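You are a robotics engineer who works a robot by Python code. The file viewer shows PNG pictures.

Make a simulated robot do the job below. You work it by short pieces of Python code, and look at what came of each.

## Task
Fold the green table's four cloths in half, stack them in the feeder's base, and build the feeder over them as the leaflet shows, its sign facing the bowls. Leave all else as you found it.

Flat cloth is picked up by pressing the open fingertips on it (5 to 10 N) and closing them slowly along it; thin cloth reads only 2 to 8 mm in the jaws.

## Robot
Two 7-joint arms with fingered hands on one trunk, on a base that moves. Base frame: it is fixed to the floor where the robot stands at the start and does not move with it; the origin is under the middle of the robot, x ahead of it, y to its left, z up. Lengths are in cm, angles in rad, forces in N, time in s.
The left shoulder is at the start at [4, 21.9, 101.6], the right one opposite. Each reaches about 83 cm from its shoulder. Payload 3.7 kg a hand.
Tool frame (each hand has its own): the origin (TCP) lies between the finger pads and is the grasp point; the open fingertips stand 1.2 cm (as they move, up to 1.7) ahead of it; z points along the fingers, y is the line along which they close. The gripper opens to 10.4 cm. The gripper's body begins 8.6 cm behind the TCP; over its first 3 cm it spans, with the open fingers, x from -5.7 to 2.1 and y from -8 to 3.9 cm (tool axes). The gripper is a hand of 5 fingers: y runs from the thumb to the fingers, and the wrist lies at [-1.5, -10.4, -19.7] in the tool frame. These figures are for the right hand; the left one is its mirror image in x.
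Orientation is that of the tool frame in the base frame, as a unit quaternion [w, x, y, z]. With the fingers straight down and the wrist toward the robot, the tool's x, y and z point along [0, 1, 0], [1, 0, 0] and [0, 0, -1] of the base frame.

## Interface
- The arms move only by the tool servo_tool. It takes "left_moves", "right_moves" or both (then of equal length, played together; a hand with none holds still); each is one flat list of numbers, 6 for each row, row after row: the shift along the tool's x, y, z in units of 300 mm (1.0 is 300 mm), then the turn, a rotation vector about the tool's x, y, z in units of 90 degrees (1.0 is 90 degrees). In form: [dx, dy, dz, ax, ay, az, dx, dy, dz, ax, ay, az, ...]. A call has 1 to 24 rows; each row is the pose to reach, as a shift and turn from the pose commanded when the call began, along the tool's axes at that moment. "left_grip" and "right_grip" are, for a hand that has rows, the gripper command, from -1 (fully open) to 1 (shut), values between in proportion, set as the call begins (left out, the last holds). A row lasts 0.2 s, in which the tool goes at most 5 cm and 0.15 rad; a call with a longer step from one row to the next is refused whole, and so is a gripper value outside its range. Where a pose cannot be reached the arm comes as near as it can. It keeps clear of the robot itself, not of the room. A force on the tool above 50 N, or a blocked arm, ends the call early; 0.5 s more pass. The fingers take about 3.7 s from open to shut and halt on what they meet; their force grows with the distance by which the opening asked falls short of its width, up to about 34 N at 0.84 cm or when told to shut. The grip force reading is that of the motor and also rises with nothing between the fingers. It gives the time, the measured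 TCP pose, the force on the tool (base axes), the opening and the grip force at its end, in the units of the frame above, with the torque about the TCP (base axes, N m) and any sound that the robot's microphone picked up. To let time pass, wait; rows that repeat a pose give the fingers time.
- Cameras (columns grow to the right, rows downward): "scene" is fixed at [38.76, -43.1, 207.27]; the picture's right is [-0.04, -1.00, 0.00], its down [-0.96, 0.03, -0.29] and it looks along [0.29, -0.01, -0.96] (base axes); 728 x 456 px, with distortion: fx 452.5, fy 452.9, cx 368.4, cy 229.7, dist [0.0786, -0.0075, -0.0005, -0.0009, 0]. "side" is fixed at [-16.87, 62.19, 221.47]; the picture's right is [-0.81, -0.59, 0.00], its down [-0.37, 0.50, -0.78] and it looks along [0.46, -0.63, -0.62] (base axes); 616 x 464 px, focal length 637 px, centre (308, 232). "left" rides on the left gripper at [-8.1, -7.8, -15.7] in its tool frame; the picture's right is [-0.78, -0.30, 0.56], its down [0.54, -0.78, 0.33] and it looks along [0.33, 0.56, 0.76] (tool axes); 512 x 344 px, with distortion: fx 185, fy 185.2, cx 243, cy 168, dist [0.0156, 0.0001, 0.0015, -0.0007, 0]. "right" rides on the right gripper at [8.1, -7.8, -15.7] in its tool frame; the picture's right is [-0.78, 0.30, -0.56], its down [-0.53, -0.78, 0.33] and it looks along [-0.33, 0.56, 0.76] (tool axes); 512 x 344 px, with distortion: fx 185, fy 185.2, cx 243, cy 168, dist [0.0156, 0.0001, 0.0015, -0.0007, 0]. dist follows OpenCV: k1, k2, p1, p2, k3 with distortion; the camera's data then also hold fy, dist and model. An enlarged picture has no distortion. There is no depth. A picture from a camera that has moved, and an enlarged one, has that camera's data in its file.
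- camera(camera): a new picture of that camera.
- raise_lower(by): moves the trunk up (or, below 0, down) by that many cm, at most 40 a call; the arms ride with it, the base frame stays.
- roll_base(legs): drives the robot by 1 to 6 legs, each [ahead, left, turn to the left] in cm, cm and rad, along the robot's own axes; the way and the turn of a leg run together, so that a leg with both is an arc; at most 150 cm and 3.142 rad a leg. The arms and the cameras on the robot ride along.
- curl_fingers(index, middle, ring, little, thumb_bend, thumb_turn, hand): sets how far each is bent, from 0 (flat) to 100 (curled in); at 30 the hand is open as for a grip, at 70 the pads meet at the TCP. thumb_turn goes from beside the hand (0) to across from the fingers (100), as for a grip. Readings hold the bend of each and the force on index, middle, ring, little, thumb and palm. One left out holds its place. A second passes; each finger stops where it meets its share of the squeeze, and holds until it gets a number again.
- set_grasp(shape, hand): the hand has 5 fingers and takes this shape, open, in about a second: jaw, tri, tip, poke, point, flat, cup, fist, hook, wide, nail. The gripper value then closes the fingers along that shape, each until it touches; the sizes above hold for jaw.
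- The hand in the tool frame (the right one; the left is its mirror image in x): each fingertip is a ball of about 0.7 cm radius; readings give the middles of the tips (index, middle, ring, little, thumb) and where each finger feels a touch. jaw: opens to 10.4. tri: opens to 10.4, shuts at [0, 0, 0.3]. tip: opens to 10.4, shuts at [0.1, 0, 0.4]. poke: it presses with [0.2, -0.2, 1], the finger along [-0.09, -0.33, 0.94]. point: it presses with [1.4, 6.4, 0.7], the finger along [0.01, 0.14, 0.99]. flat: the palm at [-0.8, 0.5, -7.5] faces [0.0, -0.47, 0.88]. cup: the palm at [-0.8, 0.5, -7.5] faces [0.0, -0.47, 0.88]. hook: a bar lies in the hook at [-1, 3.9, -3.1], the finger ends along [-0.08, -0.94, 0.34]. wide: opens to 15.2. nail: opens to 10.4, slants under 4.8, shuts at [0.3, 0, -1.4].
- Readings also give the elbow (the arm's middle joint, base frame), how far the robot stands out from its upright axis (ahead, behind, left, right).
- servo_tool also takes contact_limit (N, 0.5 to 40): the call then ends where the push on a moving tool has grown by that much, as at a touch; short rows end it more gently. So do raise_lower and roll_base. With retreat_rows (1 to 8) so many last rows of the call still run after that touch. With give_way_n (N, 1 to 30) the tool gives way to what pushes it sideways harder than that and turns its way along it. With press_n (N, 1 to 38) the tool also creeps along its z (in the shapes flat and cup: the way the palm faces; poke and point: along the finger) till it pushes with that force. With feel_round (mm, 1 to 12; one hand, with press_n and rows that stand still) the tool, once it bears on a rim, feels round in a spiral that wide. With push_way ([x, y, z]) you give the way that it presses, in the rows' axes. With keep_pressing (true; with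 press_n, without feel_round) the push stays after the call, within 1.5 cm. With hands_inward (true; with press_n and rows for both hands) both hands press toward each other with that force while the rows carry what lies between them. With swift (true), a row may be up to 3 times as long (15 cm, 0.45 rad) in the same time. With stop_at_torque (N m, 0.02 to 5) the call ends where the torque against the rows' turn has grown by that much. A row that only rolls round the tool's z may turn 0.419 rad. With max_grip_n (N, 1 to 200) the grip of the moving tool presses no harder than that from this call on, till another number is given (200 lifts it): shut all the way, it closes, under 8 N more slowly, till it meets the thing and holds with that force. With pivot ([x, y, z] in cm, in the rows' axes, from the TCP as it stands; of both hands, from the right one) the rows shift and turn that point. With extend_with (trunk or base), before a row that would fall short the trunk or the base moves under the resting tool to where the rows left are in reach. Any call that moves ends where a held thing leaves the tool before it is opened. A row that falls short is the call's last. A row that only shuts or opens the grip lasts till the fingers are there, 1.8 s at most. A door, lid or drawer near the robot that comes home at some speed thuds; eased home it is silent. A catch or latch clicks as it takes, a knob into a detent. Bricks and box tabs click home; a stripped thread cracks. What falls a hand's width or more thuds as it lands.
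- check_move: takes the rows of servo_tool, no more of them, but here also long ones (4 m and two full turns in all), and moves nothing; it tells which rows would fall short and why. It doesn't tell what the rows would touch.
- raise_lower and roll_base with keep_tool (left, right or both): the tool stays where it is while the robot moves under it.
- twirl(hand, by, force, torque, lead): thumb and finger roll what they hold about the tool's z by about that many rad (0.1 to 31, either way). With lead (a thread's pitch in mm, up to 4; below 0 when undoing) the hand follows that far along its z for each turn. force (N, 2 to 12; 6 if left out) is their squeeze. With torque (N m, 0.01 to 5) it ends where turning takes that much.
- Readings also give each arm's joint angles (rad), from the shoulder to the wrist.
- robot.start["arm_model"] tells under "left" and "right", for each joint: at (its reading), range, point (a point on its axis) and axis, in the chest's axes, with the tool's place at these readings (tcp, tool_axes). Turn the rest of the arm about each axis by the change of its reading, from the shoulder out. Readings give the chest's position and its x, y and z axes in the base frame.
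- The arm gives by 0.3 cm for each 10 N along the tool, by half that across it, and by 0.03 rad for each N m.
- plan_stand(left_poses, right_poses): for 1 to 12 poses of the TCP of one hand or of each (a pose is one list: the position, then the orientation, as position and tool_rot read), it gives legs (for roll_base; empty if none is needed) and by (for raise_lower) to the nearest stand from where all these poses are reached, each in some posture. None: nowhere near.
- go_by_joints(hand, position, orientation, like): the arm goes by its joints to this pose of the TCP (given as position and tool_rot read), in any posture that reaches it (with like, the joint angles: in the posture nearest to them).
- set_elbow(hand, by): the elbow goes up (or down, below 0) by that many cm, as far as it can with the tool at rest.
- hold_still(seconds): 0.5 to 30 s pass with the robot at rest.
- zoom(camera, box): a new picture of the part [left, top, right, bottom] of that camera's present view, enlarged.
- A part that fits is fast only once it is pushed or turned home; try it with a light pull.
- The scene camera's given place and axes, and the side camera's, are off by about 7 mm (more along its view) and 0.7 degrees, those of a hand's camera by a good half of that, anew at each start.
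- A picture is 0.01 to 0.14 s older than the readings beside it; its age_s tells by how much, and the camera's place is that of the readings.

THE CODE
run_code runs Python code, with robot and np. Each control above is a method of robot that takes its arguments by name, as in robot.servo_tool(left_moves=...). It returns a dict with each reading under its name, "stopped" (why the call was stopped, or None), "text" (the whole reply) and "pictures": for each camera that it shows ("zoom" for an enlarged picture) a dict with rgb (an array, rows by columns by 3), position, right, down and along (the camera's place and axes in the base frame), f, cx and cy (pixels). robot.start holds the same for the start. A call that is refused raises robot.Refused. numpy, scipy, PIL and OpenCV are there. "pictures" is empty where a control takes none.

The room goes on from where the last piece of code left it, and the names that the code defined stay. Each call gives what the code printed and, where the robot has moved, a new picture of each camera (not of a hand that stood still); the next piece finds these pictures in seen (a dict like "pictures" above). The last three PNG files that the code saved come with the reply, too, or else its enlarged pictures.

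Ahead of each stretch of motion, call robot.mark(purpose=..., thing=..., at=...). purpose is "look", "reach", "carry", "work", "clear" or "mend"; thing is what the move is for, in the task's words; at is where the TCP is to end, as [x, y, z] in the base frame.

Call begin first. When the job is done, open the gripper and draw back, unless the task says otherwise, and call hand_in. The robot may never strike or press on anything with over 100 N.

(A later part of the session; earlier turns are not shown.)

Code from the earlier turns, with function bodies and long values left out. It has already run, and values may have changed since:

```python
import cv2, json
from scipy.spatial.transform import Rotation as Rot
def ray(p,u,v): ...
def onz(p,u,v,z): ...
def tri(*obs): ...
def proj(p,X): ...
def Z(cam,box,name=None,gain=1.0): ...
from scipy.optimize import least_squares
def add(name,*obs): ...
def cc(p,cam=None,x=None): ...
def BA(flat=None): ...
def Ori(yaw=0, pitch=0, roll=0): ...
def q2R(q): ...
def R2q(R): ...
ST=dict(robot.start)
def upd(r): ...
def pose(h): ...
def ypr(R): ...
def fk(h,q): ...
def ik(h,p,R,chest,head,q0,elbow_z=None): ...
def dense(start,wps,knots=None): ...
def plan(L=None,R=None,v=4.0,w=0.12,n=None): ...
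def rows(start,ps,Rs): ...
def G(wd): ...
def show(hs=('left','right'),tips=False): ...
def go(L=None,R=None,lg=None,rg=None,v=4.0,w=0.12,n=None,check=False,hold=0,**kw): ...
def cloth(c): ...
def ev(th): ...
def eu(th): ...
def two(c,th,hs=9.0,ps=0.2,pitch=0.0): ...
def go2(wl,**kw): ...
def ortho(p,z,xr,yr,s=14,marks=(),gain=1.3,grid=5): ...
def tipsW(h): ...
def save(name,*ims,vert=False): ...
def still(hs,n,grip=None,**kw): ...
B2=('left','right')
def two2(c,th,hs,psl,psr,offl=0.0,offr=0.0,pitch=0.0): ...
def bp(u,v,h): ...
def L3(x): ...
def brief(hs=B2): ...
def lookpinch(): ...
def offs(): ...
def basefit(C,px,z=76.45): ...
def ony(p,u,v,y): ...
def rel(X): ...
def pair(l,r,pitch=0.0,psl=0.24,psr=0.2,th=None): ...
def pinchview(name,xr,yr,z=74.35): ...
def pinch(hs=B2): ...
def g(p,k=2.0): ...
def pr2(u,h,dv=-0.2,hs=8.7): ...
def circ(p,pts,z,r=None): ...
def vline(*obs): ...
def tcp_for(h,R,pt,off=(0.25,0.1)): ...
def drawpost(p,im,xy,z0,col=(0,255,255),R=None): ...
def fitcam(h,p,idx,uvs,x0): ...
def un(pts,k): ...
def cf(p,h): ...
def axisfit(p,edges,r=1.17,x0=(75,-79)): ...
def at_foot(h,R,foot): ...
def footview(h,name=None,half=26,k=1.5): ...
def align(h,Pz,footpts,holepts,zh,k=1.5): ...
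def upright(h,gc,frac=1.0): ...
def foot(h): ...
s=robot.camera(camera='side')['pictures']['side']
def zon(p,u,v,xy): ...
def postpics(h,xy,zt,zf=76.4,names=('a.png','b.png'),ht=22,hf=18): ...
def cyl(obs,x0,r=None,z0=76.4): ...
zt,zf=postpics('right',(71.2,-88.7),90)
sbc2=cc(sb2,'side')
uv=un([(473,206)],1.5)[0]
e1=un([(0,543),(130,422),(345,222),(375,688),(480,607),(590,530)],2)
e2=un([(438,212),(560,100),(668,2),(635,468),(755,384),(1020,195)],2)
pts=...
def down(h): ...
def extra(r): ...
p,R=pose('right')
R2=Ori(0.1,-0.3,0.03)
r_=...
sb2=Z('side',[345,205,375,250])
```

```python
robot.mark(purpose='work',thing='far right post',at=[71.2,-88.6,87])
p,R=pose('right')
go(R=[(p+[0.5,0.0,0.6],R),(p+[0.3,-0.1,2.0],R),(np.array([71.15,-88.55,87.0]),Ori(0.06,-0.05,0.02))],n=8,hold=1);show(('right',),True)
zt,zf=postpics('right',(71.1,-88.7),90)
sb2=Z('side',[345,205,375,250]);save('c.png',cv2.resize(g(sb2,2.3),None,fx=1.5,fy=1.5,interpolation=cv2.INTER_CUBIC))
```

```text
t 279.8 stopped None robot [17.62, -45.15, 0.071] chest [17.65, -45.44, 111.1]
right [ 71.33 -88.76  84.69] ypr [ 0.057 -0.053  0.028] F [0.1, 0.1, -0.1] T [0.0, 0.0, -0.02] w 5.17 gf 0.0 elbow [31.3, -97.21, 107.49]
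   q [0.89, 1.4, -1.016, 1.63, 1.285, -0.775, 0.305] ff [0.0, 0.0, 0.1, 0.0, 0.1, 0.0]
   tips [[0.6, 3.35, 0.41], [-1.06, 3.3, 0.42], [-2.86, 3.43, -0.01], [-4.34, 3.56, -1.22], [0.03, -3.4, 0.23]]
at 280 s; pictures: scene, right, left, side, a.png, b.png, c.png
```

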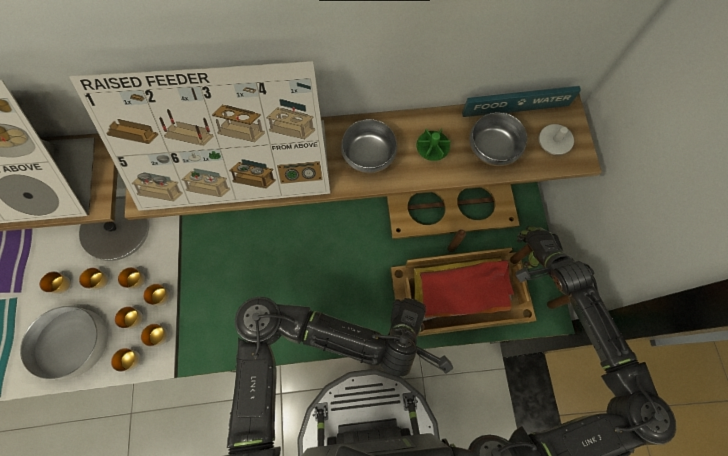

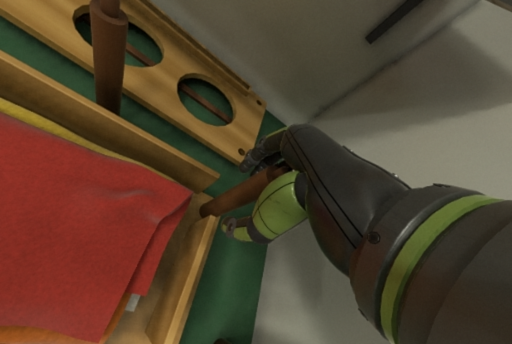

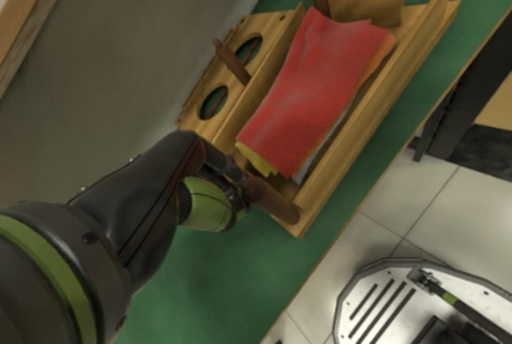

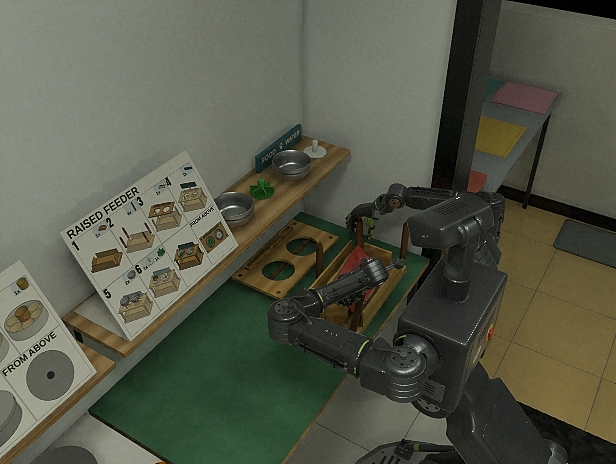

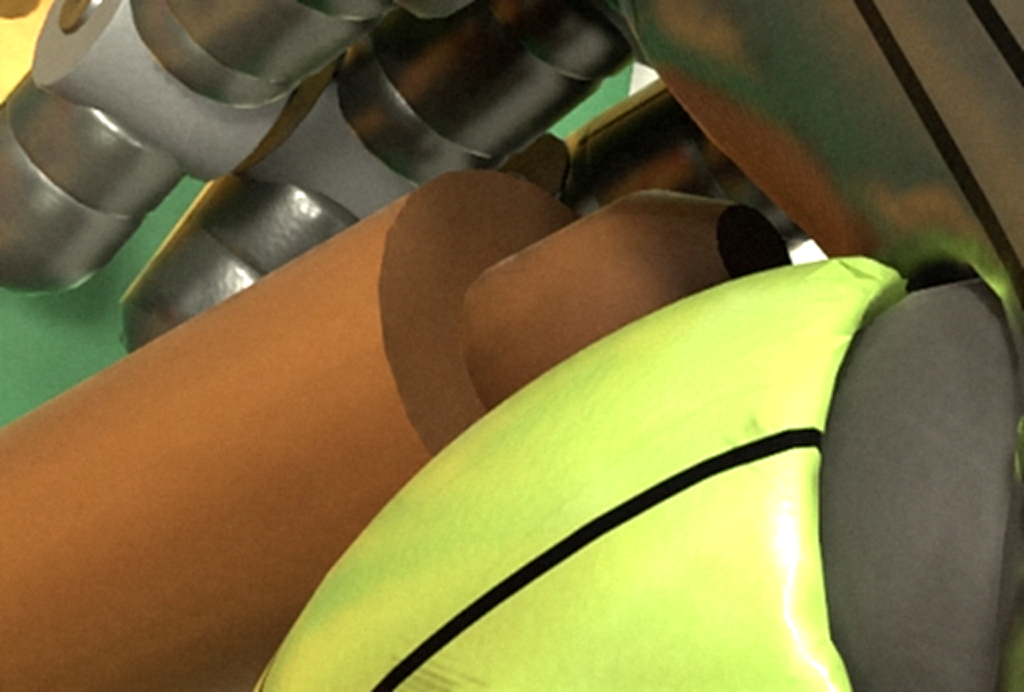

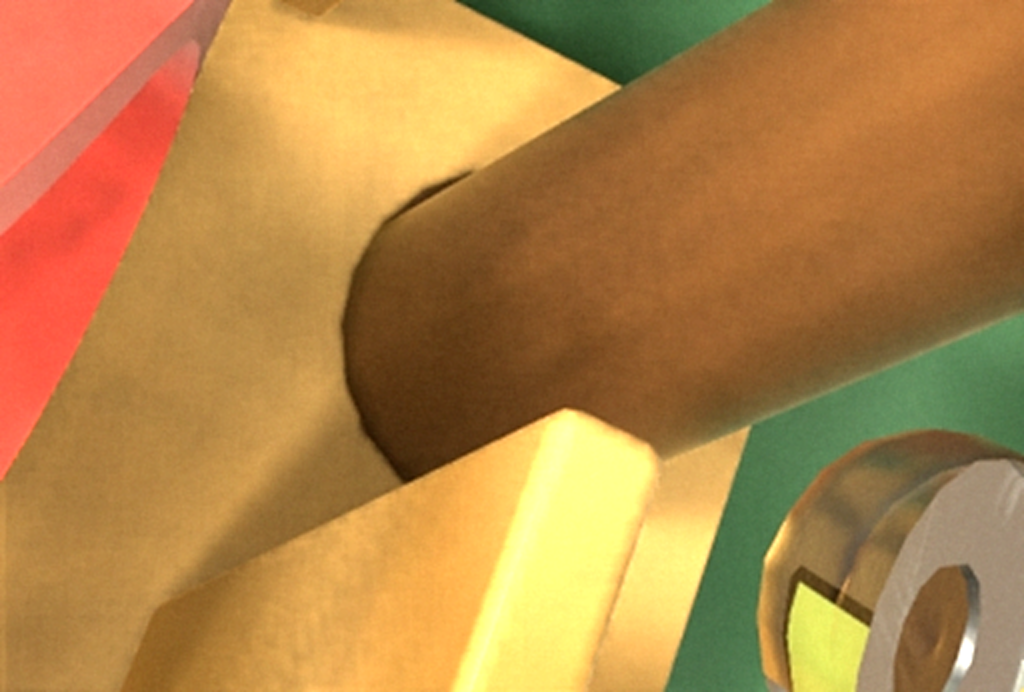

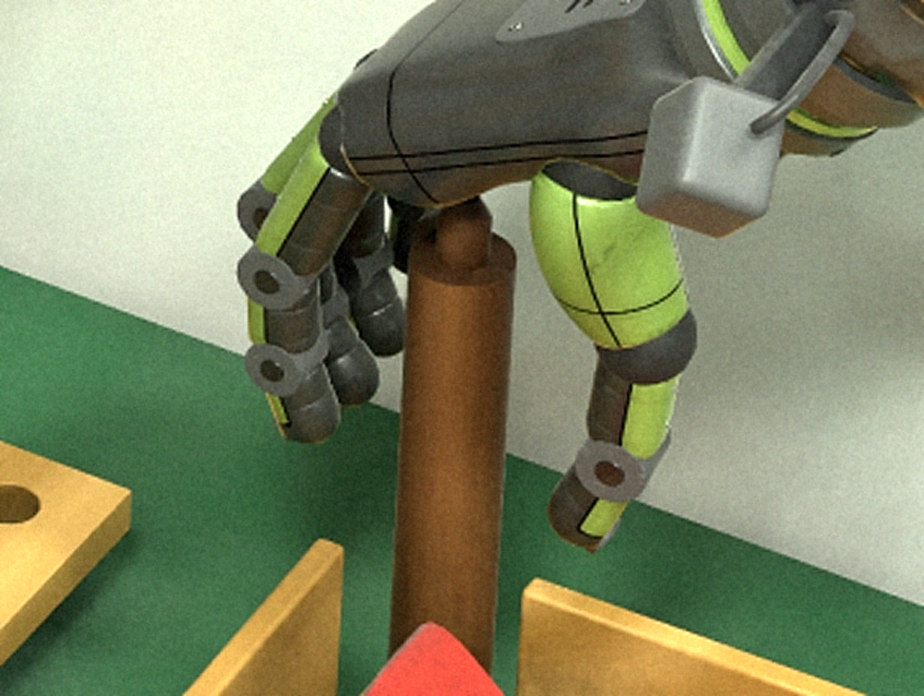

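```python
e1=un([(0,430),(130,352),(270,273),(405,195)],2);e2=un([(475,171),(622,86),(770,2),(660,460),(750,427),(1020,313)],2)
w,e=cyl([(zt,e1),(zf,e2)],(71.2,-88.6),1.2);print(w,e)
def ringz(p,pts,w,z0=76.4,r=None,zi=88):
    a=np.array([w[2],w[3],1.]);a/=np.linalg.norm(a)
    def res(s):
        c=np.array([w[0],w[1],z0])+a*s[0];o_=[]
        for u,v in pts:
            o,d=ray(p,u,v);X=o+d*((c-o)@a)/(d@a);o_.append(np.linalg.norm(X-c)-(r or s[1]))
        if r:o_.append(s[1]-r)
        return o_
    s=least_squares(res,[zi-z0,1.2]);return s.x[0]+z0,s.x[1],np.abs(s.fun).max()
print('shoulder',ringz(zt,un([(379,290),(387,228),(415,190),(460,171),(510,172),(560,203),(385,360),(405,415),(430,452)],2),w,r=1.2,zi=90))
print('rim',ringz(zf,un([(470,171),(430,186),(385,220),(355,268),(342,325),(346,380),(368,438),(403,482)],2),w,zi=76.4))
sp=cc(s,'side')
uv=proj(sp,[[75.95,-70.85,74.1],[75.95,-70.85,90.4],[58.6,-97.65,74.1],[58.6,-97.65,90.4]]);print(uv)
s4=Z('side',[300,237,340,282]);save('a.png',cv2.resize(g(s4,2.3),None,fx=2,fy=2,interpolation=cv2.INTER_CUBIC))
s2=Z('side',[385,219,425,264]);save('b.png',cv2.resize(g(s2,2.3),None,fx=2,fy=2,interpolation=cv2.INTER_CUBIC))
```

```text
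[ 71.281 -88.787   0.03   -0.039   1.2  ] 0.014170556135694401
shoulder (np.float64(89.40596175436852), np.float64(1.2), np.float64(0.027016446338885558))
rim (np.float64(75.96707010007775), np.float64(1.279967205549141), np.float64(0.012207828097241302))
[[319.55  279.338]
 [319.899 242.371]
 [402.588 257.418]
 [406.759 220.96 ]]
at 280 s; pictures: a.png, b.png
```

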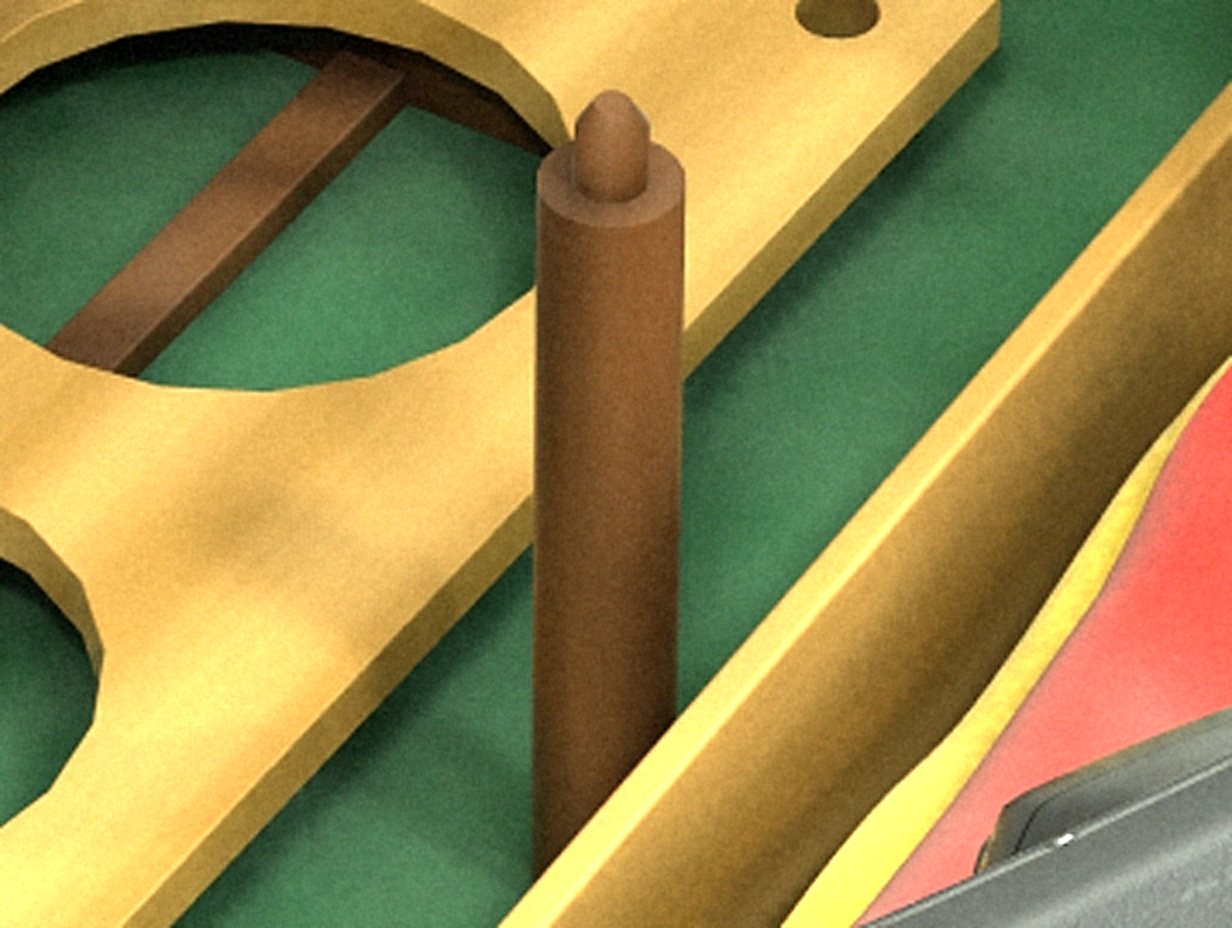

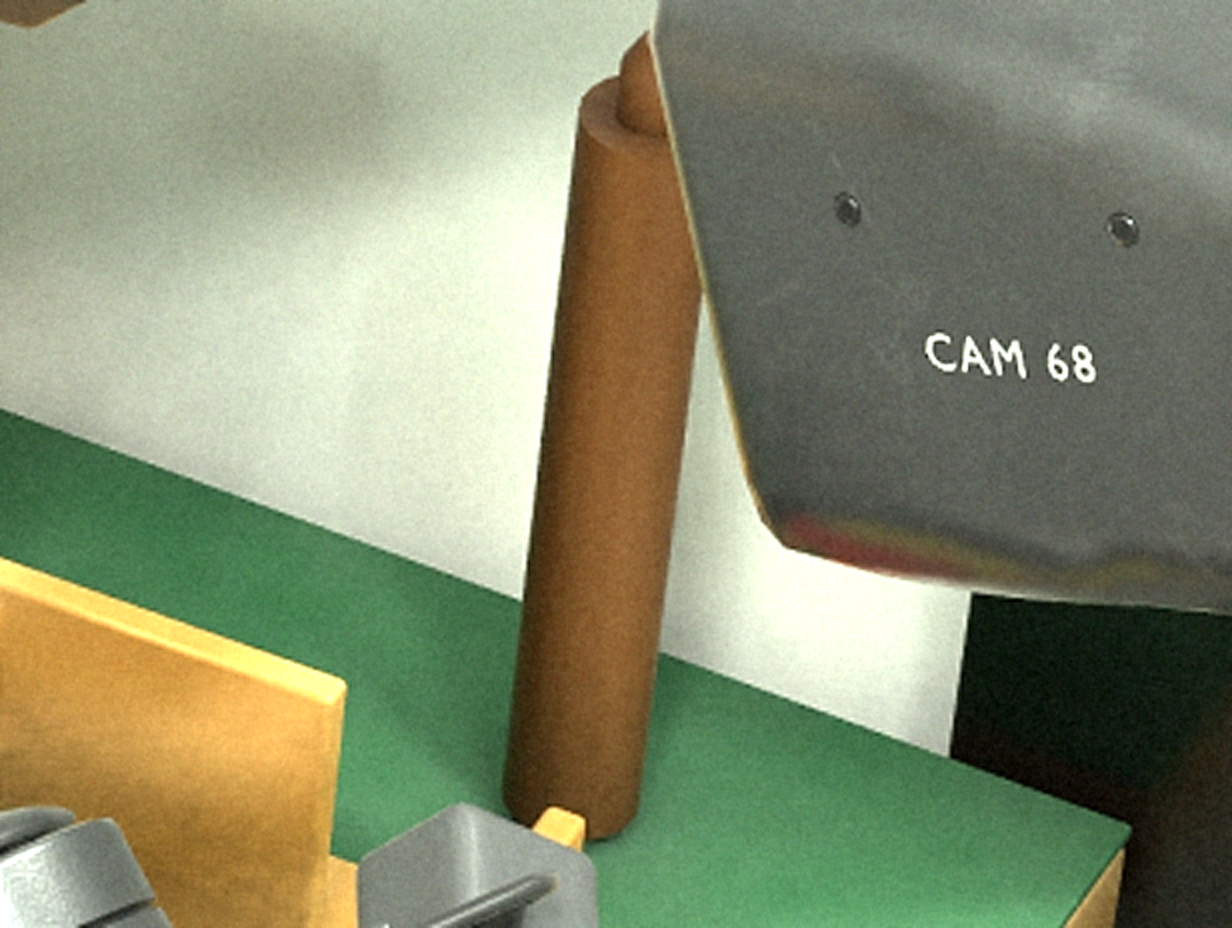

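```python
s2c=cc(s2,'side');s4c=cc(s4,'side')
def sidefit(p,edges,xy):
    X=np.array([zon(p,u,v,xy) for u,v in un(edges,2)]);return X
X=sidefit(s2c,[(557,300),(701,300),(522,600),(663,610),(504,780),(640,790)],(58.6,-97.65));print(X,np.linalg.norm(X[0::2,:2]-X[1::2,:2],axis=1))
w2=np.array([*X[:,:2].mean(0),0,0])
print('p2 shoulder',ringz(s2c,un([(581,105),(595,85),(615,76),(587,133),(620,151),(660,154)],2),w2,r=1.19,zi=89),'foot',ringz(s2c,un([(503,790),(510,814),(530,828),(595,839),(620,832),(637,815)],2),w2,r=1.19,zi=74))
X=sidefit(s4c,[(537,200),(686,200),(533,700),(677,700)],(75.95,-70.85));print(X,np.linalg.norm(X[0::2,:2]-X[1::2,:2],axis=1))
w4=np.array([*X[:,:2].mean(0),0,0])
print('p4 shoulder',ringz(s4c,un([(537,182),(550,153),(610,227),(560,214),(660,218),(686,182),(670,152)],2),w4,r=1.19,zi=89))
sbc2=cc(sb2,'side');X=np.array([zon(sbc2,u,v,(71.5,-88.3)) for u,v in un([(408,270),(515,270),(390,645),(493,660)],1.5)]);print(X)
w3=np.array([*X[:2,:2].mean(0),0,0])
print('FR shoulder',ringz(sbc2,un([(408,258),(425,278),(460,286),(497,279),(516,258),(505,238)],1.5),w3,r=1.19,zi=90))
a=robot.camera(camera='scene')['pictures']['scene'];pa=cc(a,'scene')
u,v=proj(pa,[71.5,-88.3,84])[0];sc3=Z('scene',[u-19,v-17,u+19,v+17]);save('a.png',cv2.resize(g(sc3,2.3),None,fx=2,fy=2,interpolation=cv2.INTER_CUBIC))
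```

```text
[[ 59.585 -97.178  84.795]
 [ 57.436 -98.189  85.138]
 [ 59.613 -97.164  78.256]
 [ 57.452 -98.181  78.396]
 [ 59.585 -97.178  74.224]
 [ 57.477 -98.17   74.36 ]] [2.375 2.388 2.33 ]
p2 shoulder (np.float64(88.89941598671452), np.float64(1.19), np.float64(0.09177143366230855)) foot (np.float64(74.04527611696005), np.float64(1.19), np.float64(0.019383856675834865))
[[ 76.948 -70.144  88.57 ]
 [ 74.999 -71.502  88.6  ]
 [ 76.969 -70.128  77.938]
 [ 75.027 -71.483  77.97 ]] [2.375 2.367]
p4 shoulder (np.float64(88.99269727699681), np.float64(1.19), np.float64(0.0326646748435766))
[[ 72.514 -87.696  89.731]
 [ 70.484 -88.886  89.897]
 [ 72.473 -87.721  79.012]
 [ 70.441 -88.911  78.752]]
FR shoulder (np.float64(90.24898323808574), np.float64(1.19), np.float64(0.04411683915501863))
at 280 s; pictures: a.png
```

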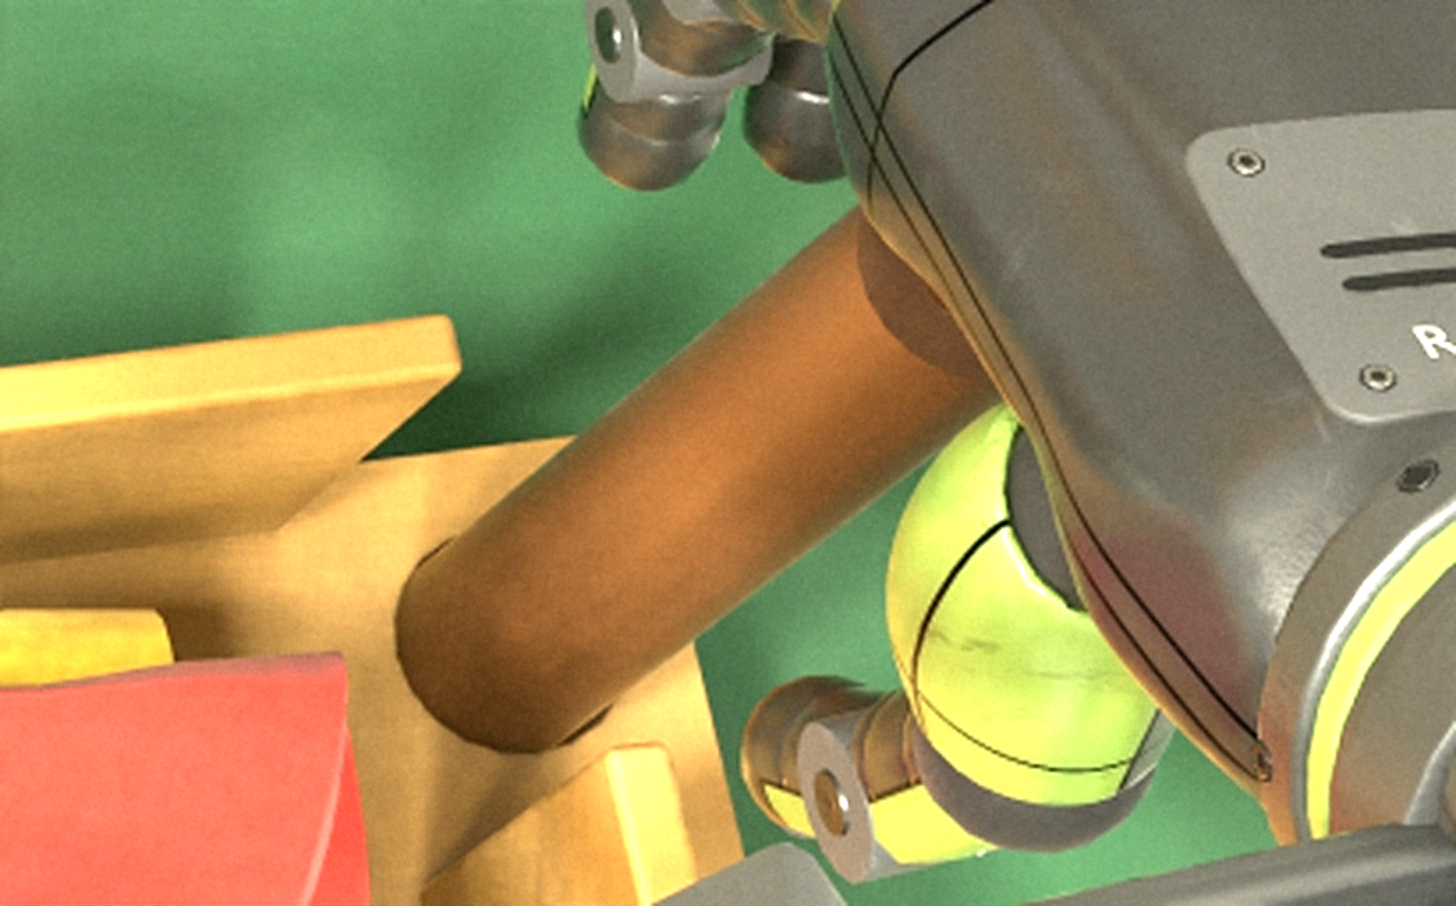

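```python
c3=cc(sc3,'scene')
rim=un([(452,538),(415,568),(397,620),(405,675),(435,718),(480,745),(530,753),(575,740),(610,707)],2)
sh=un([(858,240),(862,280),(885,325),(925,360),(972,377)],2)
for z in (76.2,76.45,76.8):
    c,e=circ(c3,rim,z);w=np.array([c[0],c[1],0,0]);print(z,c,e,ringz(c3,sh,w,r=1.2,zi=90))
c,e=circ(c3,rim,76.45)
for z in (89.6,90,90.4): print(z,circ(c3,sh,z,1.2)[0][:2]-c[:2])
# joint fit scene + side + right(corr)
ec=un([(460,532),(575,437),(720,318),(858,208),(615,703),(700,637),(850,520),(930,458)],2)
es=un([(408,280),(400,450),(390,645),(515,275),(505,450),(493,660)],1.5)
w,e=cyl([(c3,ec),(sbc2,es)],(71.5,-88.3),1.19);print(w,e)
print(ringz(c3,sh,w,r=1.19,zi=90),ringz(c3,rim,w,zi=76.4),ringz(sbc2,un([(408,258),(425,278),(460,286),(497,279),(516,258),(505,238)],1.5),w,r=1.19,zi=90))
s5=Z('side',[340,325,368,346]);save('a.png',cv2.resize(g(s5,2.3),None,fx=2,fy=2,interpolation=cv2.INTER_CUBIC))
```

```text
76.2 [ 71.535 -88.457   1.263] 0.016455671465405386 (np.float64(90.95555640578652), np.float64(1.2), np.float64(0.027997156643948085))
76.45 [ 71.472 -88.37    1.26 ] 0.016423622093765466 (np.float64(91.182573846289), np.float64(1.2), np.float64(0.028441253015932588))
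76.8 [ 71.385 -88.249   1.257] 0.016378752974244515 (np.float64(91.50039374321896), np.float64(1.2), np.float64(0.02905857357782904))
89.6 [ 0.405 -0.622]
90 [ 0.295 -0.47 ]
90.4 [ 0.185 -0.318]
[ 71.3   -88.082   0.069  -0.109   1.19 ] 0.022799031701519423
(np.float64(88.52128854110113), np.float64(1.19), np.float64(0.02814800932075112)) (np.float64(76.95327730913353), np.float64(1.2655170515086658), np.float64(0.043319917561795096)) (np.float64(89.23491091374439), np.float64(1.19), np.float64(0.164866422291019))
at 280 s; pictures: a.png
```

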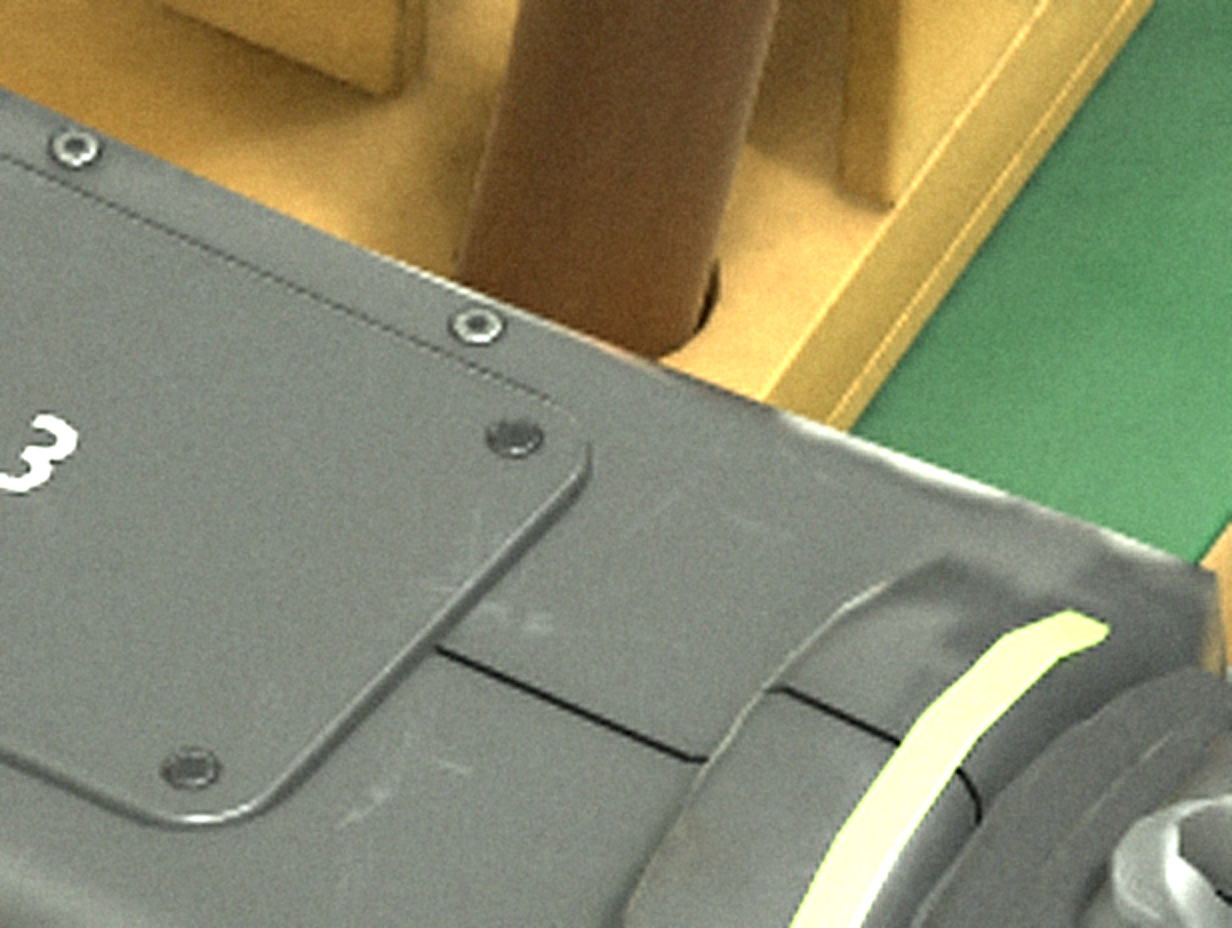

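```python
robot.mark(purpose='work',thing='far right post (light pull)',at=[71.13,-88.52,87.0])
Rr=Ori(0.05,0,0)
go(R=[(np.array([71.42,-88.93,87.0]),Rr)],n=3,rg=G(3.8))
still(('right',),4,grip=1.0,max_grip_n=9);show(('right',),True)
p,R=pose('right');ft=np.array([71.13,-88.72,75.0]);dR=Rot.from_rotvec([-0.04,-0.028,0])
go(R=[(ft+dR.apply(p-ft),dR*R)],n=3,hold=2);show(('right',),True)
p,R=pose('right')
r_=go(R=[(p+[0,0,0.5],R)],n=5,hold=2,contact_limit=3.5);show(('right',),True);print(extra(r_))
sb2=Z('side',[345,205,375,250]);save('c.png',cv2.resize(g(sb2,2.3),None,fx=1.5,fy=1.5,interpolation=cv2.INTER_CUBIC))
```

```text
t 282.8 stopped None robot [17.62, -45.15, 0.071] chest [17.65, -45.43, 111.1]
right [ 71.38 -88.91  86.97] ypr [0.051 0.001 0.001] F [-0.3, 0.4, -0.1] T [0.01, -0.02, 0.0] w 1.58 gf 9.2 elbow [32.21, -97.0, 107.6]
   q [0.956, 1.374, -0.984, 1.62, 1.283, -0.932, 0.291] ff [5.1, 2.6, 0.1, 0.0, 8.1, 0.0]
   tips [[0.67, 1.44, 0.4], [-1.16, 1.32, 0.4], [-2.78, 0.73, 0.08], [-4.28, 1.1, -1.2], [0.01, -1.68, 0.37]]
t 283.9 stopped None robot [17.62, -45.15, 0.071] chest [17.67, -45.44, 111.1]
right [ 71.04 -88.46  86.97] ypr [ 0.05  -0.026 -0.045] F [0.0, -0.3, 0.7] T [0.03, -0.02, 0.0] w 1.57 gf 8.7 elbow [31.68, -97.1, 107.81]
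   q [0.944, 1.393, -0.993, 1.688, 1.192, -0.915, 0.367] ff [5.1, 3.2, 0.1, 0.0, 8.2, 0.0]
   tips [[0.67, 1.44, 0.4], [-1.18, 1.48, 0.4], [-2.78, 0.73, 0.08], [-4.28, 1.1, -1.2], [0.01, -1.68, 0.37]]
STOPPED stopped in row 4 (right hand): the force on the tool changed by as much as was asked; the commanded pose now lies on the row's line, as far along as the tool got
t 285.3 stopped stopped in row 4 (right hand): the force on the tool changed by as much as was asked; the commanded pose now lies on the row's line, as far along as the tool got robot [17.62, -45.15, 0.071] chest [17.68, -45.45, 111.1]
right [ 71.06 -88.45  87.02] ypr [ 0.05  -0.024 -0.046] F [0.1, -0.1, 0.0] T [0.02, -0.04, -0.01] w 1.54 gf 9.6 elbow [31.68, -97.1, 107.81]
   q [0.944, 1.393, -0.99, 1.688, 1.192, -0.918, 0.367] ff [6.1, 3.2, 0.0, 0.0, 8.2, 0.0]
   tips [[0.64, 1.49, 0.37], [-1.12, 1.47, 0.38], [-2.78, 0.73, 0.08], [-4.28, 1.1, -1.2], [0.01, -1.68, 0.37]]
{'stopped': "stopped in row 4 (right hand): the force on the tool changed by as much as was asked; the commanded pose now lies on the row's line, as far along as the tool got", 'time_s': 285.3, "right joints allow a turn about the tool's z of": [3.142, -1.92], 'trunk travel left (down, up)': [-34.9, 12.3], 'stands out': [56.0, 37.0, 27.0, 59.0], 'stopped in row 4 (right hand)': "the force on the tool changed by as much as was asked; the commanded pose now lies on the row's line, as far along as the tool got"}
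at 285 s; pictures: scene, right, side, c.png
```

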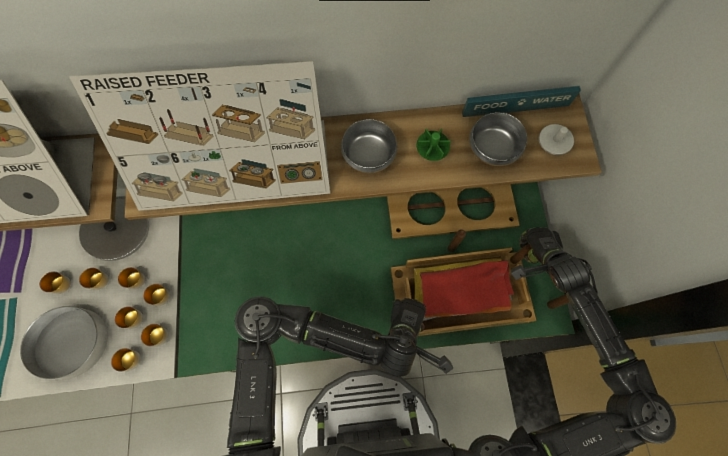

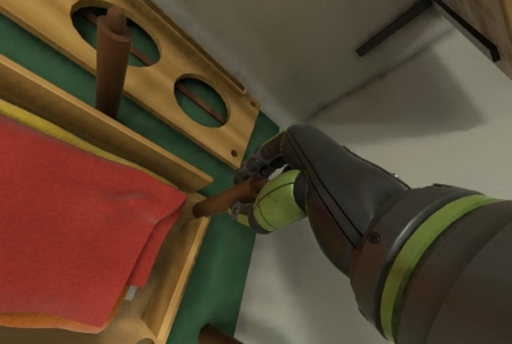

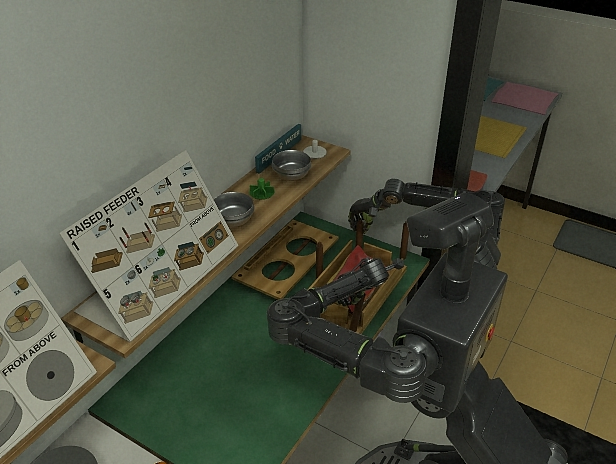

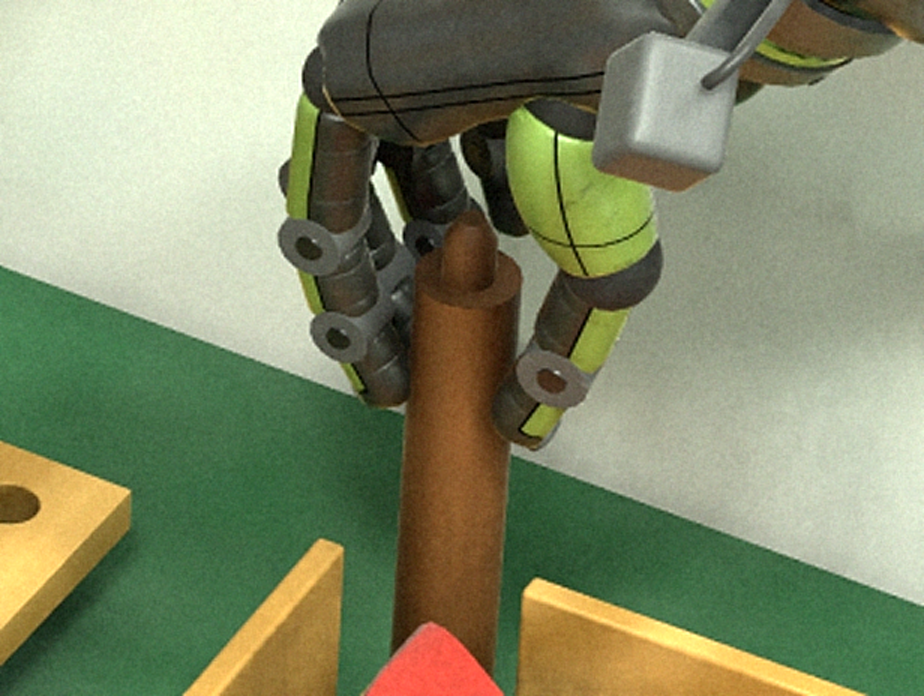

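```python
Rp=Ori(0.1,0,-0.28)
p,R=pose('right')
def tcp_at(R,pt,off): return np.array(pt,float)-R.apply(off)
OFF={'right':np.array([-0.3,-0.1,0.35]),'left':np.array([0.3,-0.1,0.35])}
g2=tcp_at(Rp,(58.25,-97.9,86.2),OFF['right']);print(g2)
go(R=[(p+[0,0,7.0],R),(g2+[0.5,2.2,7.5],Rp),(g2,Rp),(g2+[0,0,12],Rp),(g2+[-2.5,8,12],Rp),(g2+[-2.5,8,1],Rp)],check=True)
q0=np.array(ST['right_joint angles'])
for X in (g2,g2+[0,0,12],g2+[-2.5,8,12],g2+[-2.5,8,1]): print(X,'wrist',X+Rp.apply([-1.5,-10.4,-19.7]))
```

```text
[ 58.311 -97.507  86.453]
24 rows; every row is in reach
right fingertips at the last pose, as now bent (base frame): [[57.3, -88.8, 87.0], [57.4, -90.5, 87.4], [56.9, -92.0, 88.2], [57.3, -93.1, 89.8], [54.1, -89.7, 87.2]]
[ 58.311 -97.507  86.453] wrist [ 47.563 -94.563 105.801]
[ 58.311 -97.507  98.453] wrist [ 47.563 -94.563 117.801]
[ 55.811 -89.507  98.453] wrist [ 45.063 -86.563 117.801]
[ 55.811 -89.507  87.453] wrist [ 45.063 -86.563 106.801]
at 285 s; pictures: scene, side
```

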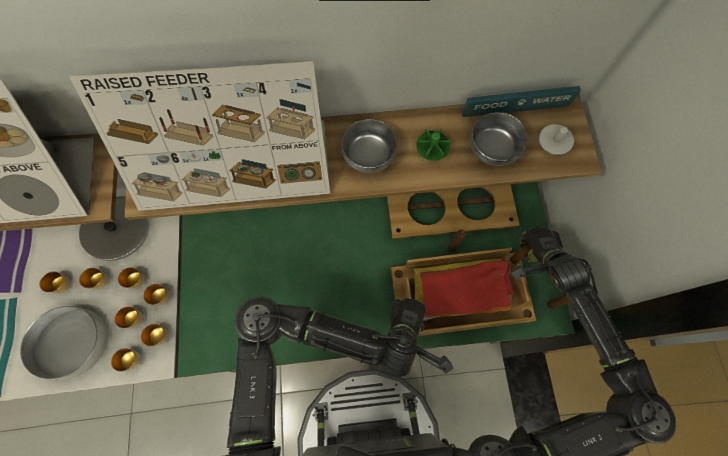

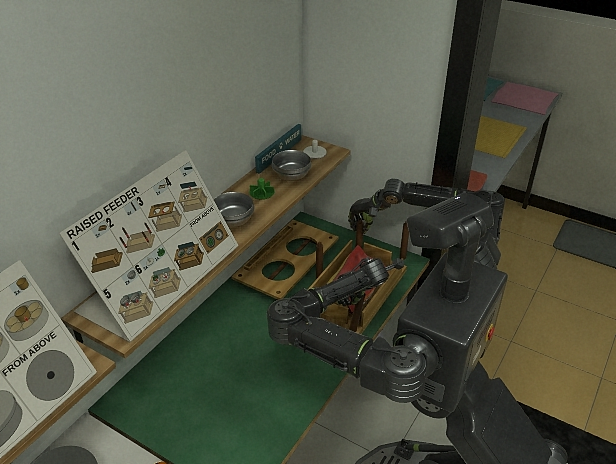

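```python
ch=np.array(ST['chest position']);hd=ST['robot x, y, heading'][2]
q=q0
for X in (g2+[0.5,2.2,7.5],g2,g2+[0,0,12],g2+[-2.5,8,12],g2+[-2.5,8,1]):
    q,e,pts=ik('right',X,Rp,ch,hd,q);print(q.round(2),round(e,2),pts[3].round(1))
robot.mark(purpose='reach',thing='near right post, and the leaning near left post',at=list(g2))
pL,RL=pose('left');p,R=pose('right')
still(B2,4,grip=G(5.0))
go(R=[(p+[0,0,6.5],R),(p+[-2,-1,7.8],R),(g2+[0.3,1.9,7.0],Rp)],v=3.5,hold=1);show(tips=True)
zl_t,zl_f=postpics('left',(52.4,-56.9),91.5,76.8,('a.png','b.png'),ht=26)
pr=cf(robot.camera(camera='right')['pictures']['right'],'right')
u,v=proj(pr,[58.25,-97.9,83])[0];zr=Z('right',[u-60,v-40,u+60,v+40]);save('c.png',cv2.resize(g(zr,2.3),None,fx=2,fy=2,interpolation=cv2.INTER_CUBIC))
```

```text
[ 0.99  1.88 -1.06  2.03  1.28 -0.87  0.24] 0.0 [ 19.4 -97.9 116.4]
[ 0.92  1.85 -1.26  1.96  1.12 -0.63  0.32] 0.0 [ 20.2 -98.1 116. ]
[ 1.03  1.91 -0.96  1.96  1.44 -0.97  0.08] 0.0 [ 18.4 -97.7 116.8]
[ 1.05  1.92 -0.92  2.24  1.31 -1.07  0.38] 0.0 [ 17.8 -97.6 117. ]
[ 0.96  1.87 -1.25  2.26  0.89 -0.81  0.65] 0.0 [ 19.6 -98.  116.1]
t 289.5 stopped None robot [17.62, -45.15, 0.071] chest [17.57, -45.46, 111.09]
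left [ 52.88 -56.51  88.51] ypr [-0.394  0.004  0.005] F [-1.0, 0.1, 0.2] T [-0.01, -0.11, 0.02] w 4.93 gf 0.2 elbow [51.59, -22.7, 108.91]
   q [1.501, 0.003, -1.614, 1.983, 0.846, -1.531, 1.532] ff [0.0, 0.0, 0.1, 0.0, 0.1, 0.0]
   tips [[-0.59, 3.2, 0.42], [1.11, 3.16, 0.46], [2.67, 3.32, 0.0], [4.31, 3.51, -1.2], [-0.04, -3.32, 0.34]]
right [ 58.58 -95.59  93.48] ypr [ 0.101  0.    -0.281] F [-0.3, 0.0, 0.0] T [0.01, -0.04, 0.01] w 4.86 gf 0.1 elbow [19.09, -97.79, 116.48]
   q [0.976, 1.883, -1.054, 2.032, 1.272, -0.86, 0.246] ff [0.1, 0.0, 0.0, 0.0, 0.0, 0.0]
   tips [[0.56, 3.21, 0.41], [-1.13, 3.24, 0.41], [-2.82, 3.2, 0.0], [-4.19, 3.47, -1.23], [0.0, -3.3, 0.32]]
at 289 s; pictures: scene, right, left, side, a.png, b.png, c.png
```

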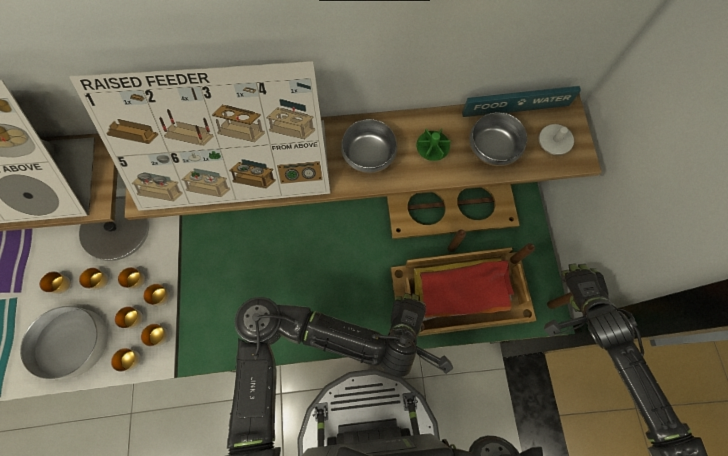

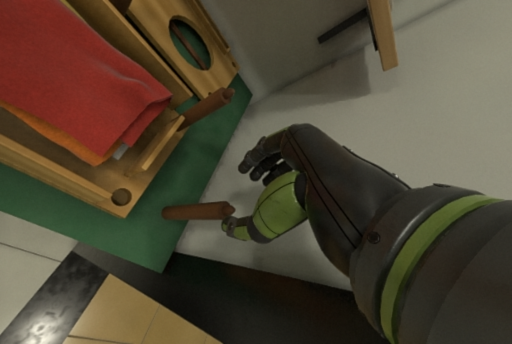

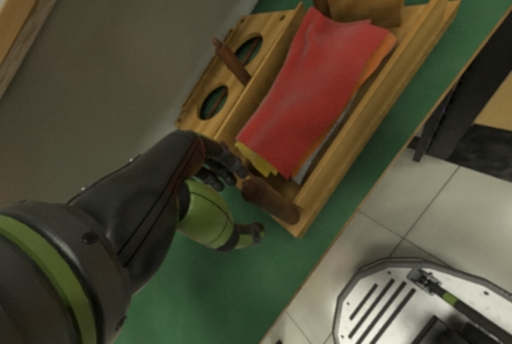

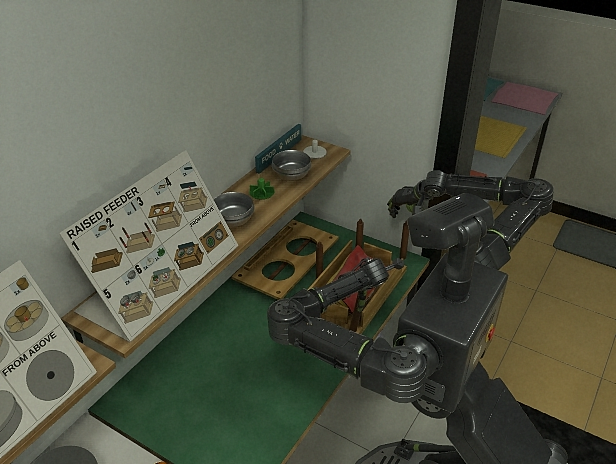

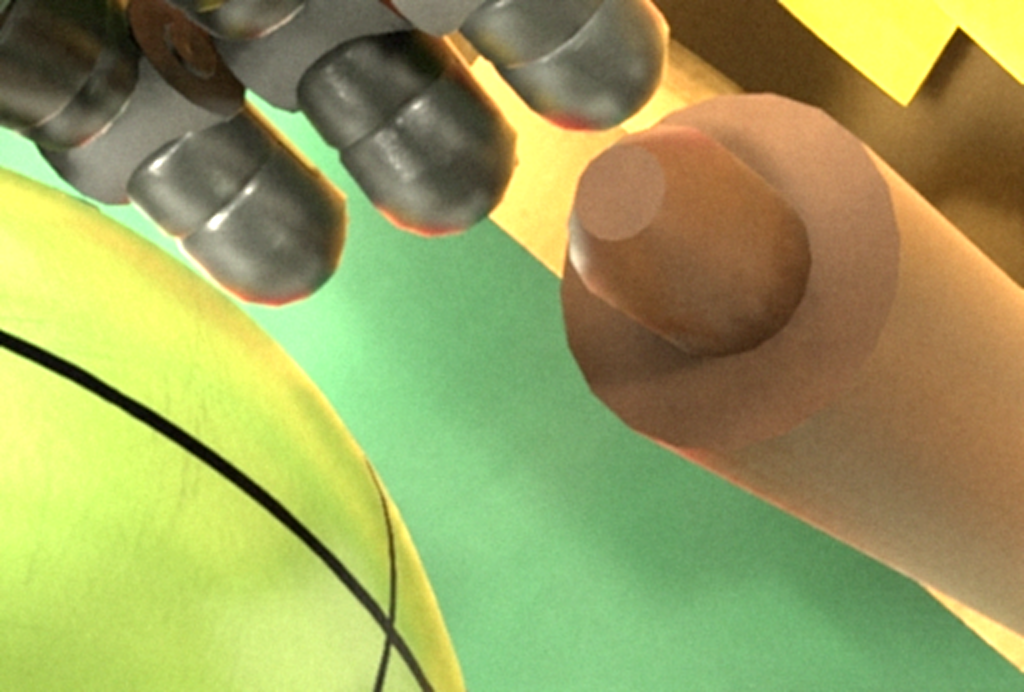

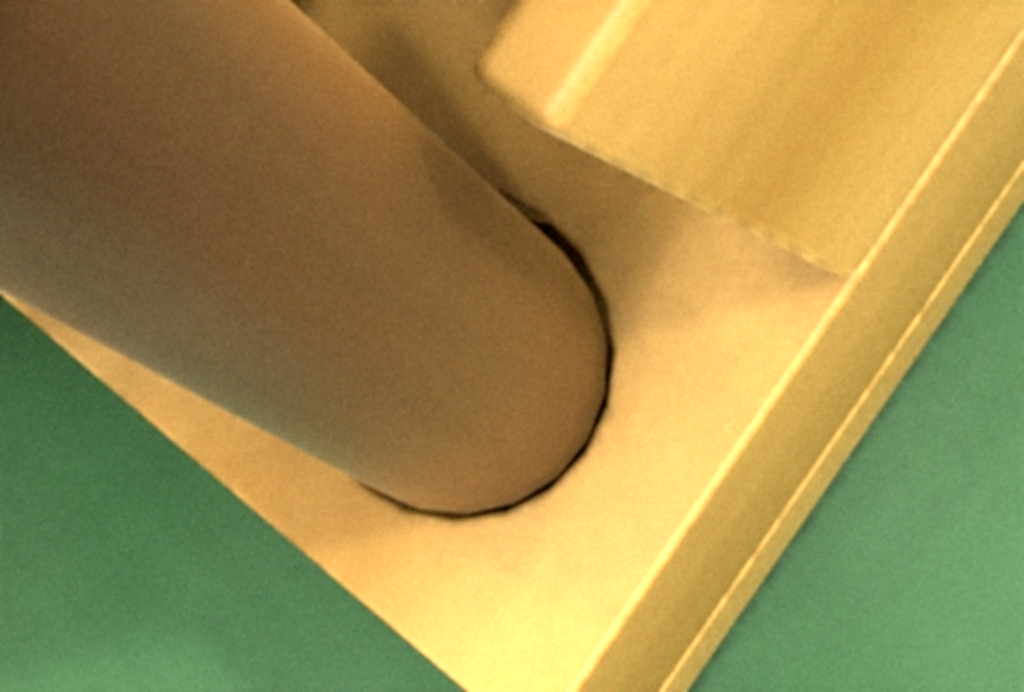

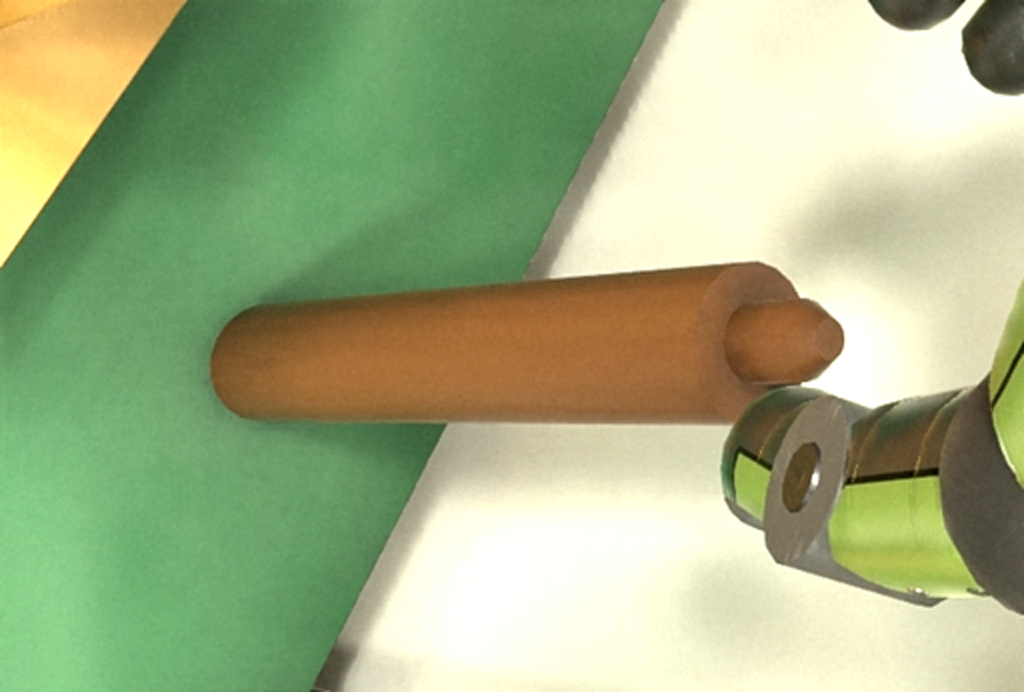

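```python
zrc=cf(zr,'right')
e=un([(265,305),(500,284),(740,263),(260,419),(500,421),(720,424)],2)
print('p2 axis',axisfit(zrc,e,1.19,(58.2,-97.9)),'foot',circ(zrc,un([(250,307),(222,332),(210,370),(218,398),(240,416)],2),74.05,1.19),'tip',onz(zrc,*un([(829,339)],2)[0],90.5))
e1=un([(865,146),(940,215),(1020,287),(660,440),(800,520),(915,580)],2);e2=un([(293,2),(400,100),(500,192),(5,293),(180,387),(360,483)],2)
w,er=cyl([(zl_t,e1),(zl_f,e2)],(52.7,-56.5),1.19,76.8);print('left',w,er)
print('sh',ringz(zl_t,un([(720,96),(770,93),(820,109),(862,143),(890,190),(899,245),(890,305),(862,360),(815,405),(760,437),(700,447),(640,432),(595,393),(568,340),(561,290)],2),w,76.8,1.19,91))
print('rim',ringz(zl_f,un([(502,190),(548,219),(582,258),(606,305),(613,358),(607,408),(585,452),(552,488),(508,512),(458,519),(408,510),(362,485)],2),w,76.8,None,76.8))
print(circ(zl_f,un([(502,190),(548,219),(582,258),(606,305),(613,358),(607,408),(585,452),(552,488),(508,512),(458,519),(408,510),(362,485)],2),76.8))
T=tipsW('left');print((proj(zl_t,T[:3])+0.5)*2-0.5)
a=robot.camera(camera='scene')['pictures']['scene']
sb2=Z('side',[345,205,375,250]);save('c.png',cv2.resize(g(sb2,2.3),None,fx=1.5,fy=1.5,interpolation=cv2.INTER_CUBIC))
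u,v=proj(pa,[71.5,-88.3,84])[0];sc3=Z('scene',[u-19,v-17,u+19,v+17]);save('a.png',cv2.resize(g(sc3,2.3),None,fx=1,fy=1,interpolation=cv2.INTER_CUBIC))
u,v=proj(cf(robot.camera(camera='right')['pictures']['right'],'right'),[55.7,-90,76.4])[0];zh=Z('right',[u-22,v-15,u+22,v+15]);save('b.png',g(zh,2.3))
```

```text
p2 axis (array([ 58.547, -98.461]), array([-0.015,  0.004,  0.011, -0.003, -0.006,  0.009])) foot (array([ 58.308, -98.148,   1.2  ]), np.float64(0.019661535867623314)) tip [ 58.229 -98.003  90.5  ]
left [ 52.652 -56.527  -0.068  -0.117   1.19 ] 0.015191844467266513
sh (np.float64(91.31652433522582), np.float64(1.19), np.float64(0.0307912271386499))
rim (np.float64(77.28741797147295), np.float64(1.262910836210092), np.float64(0.06411135104029575))
(array([ 52.754, -56.556,   1.276]), np.float64(0.01862226565789027))
[[635.658  72.674]
 [486.401 179.783]
 [315.389 240.72 ]]
at 289 s; pictures: c.png, a.png, b.png
```

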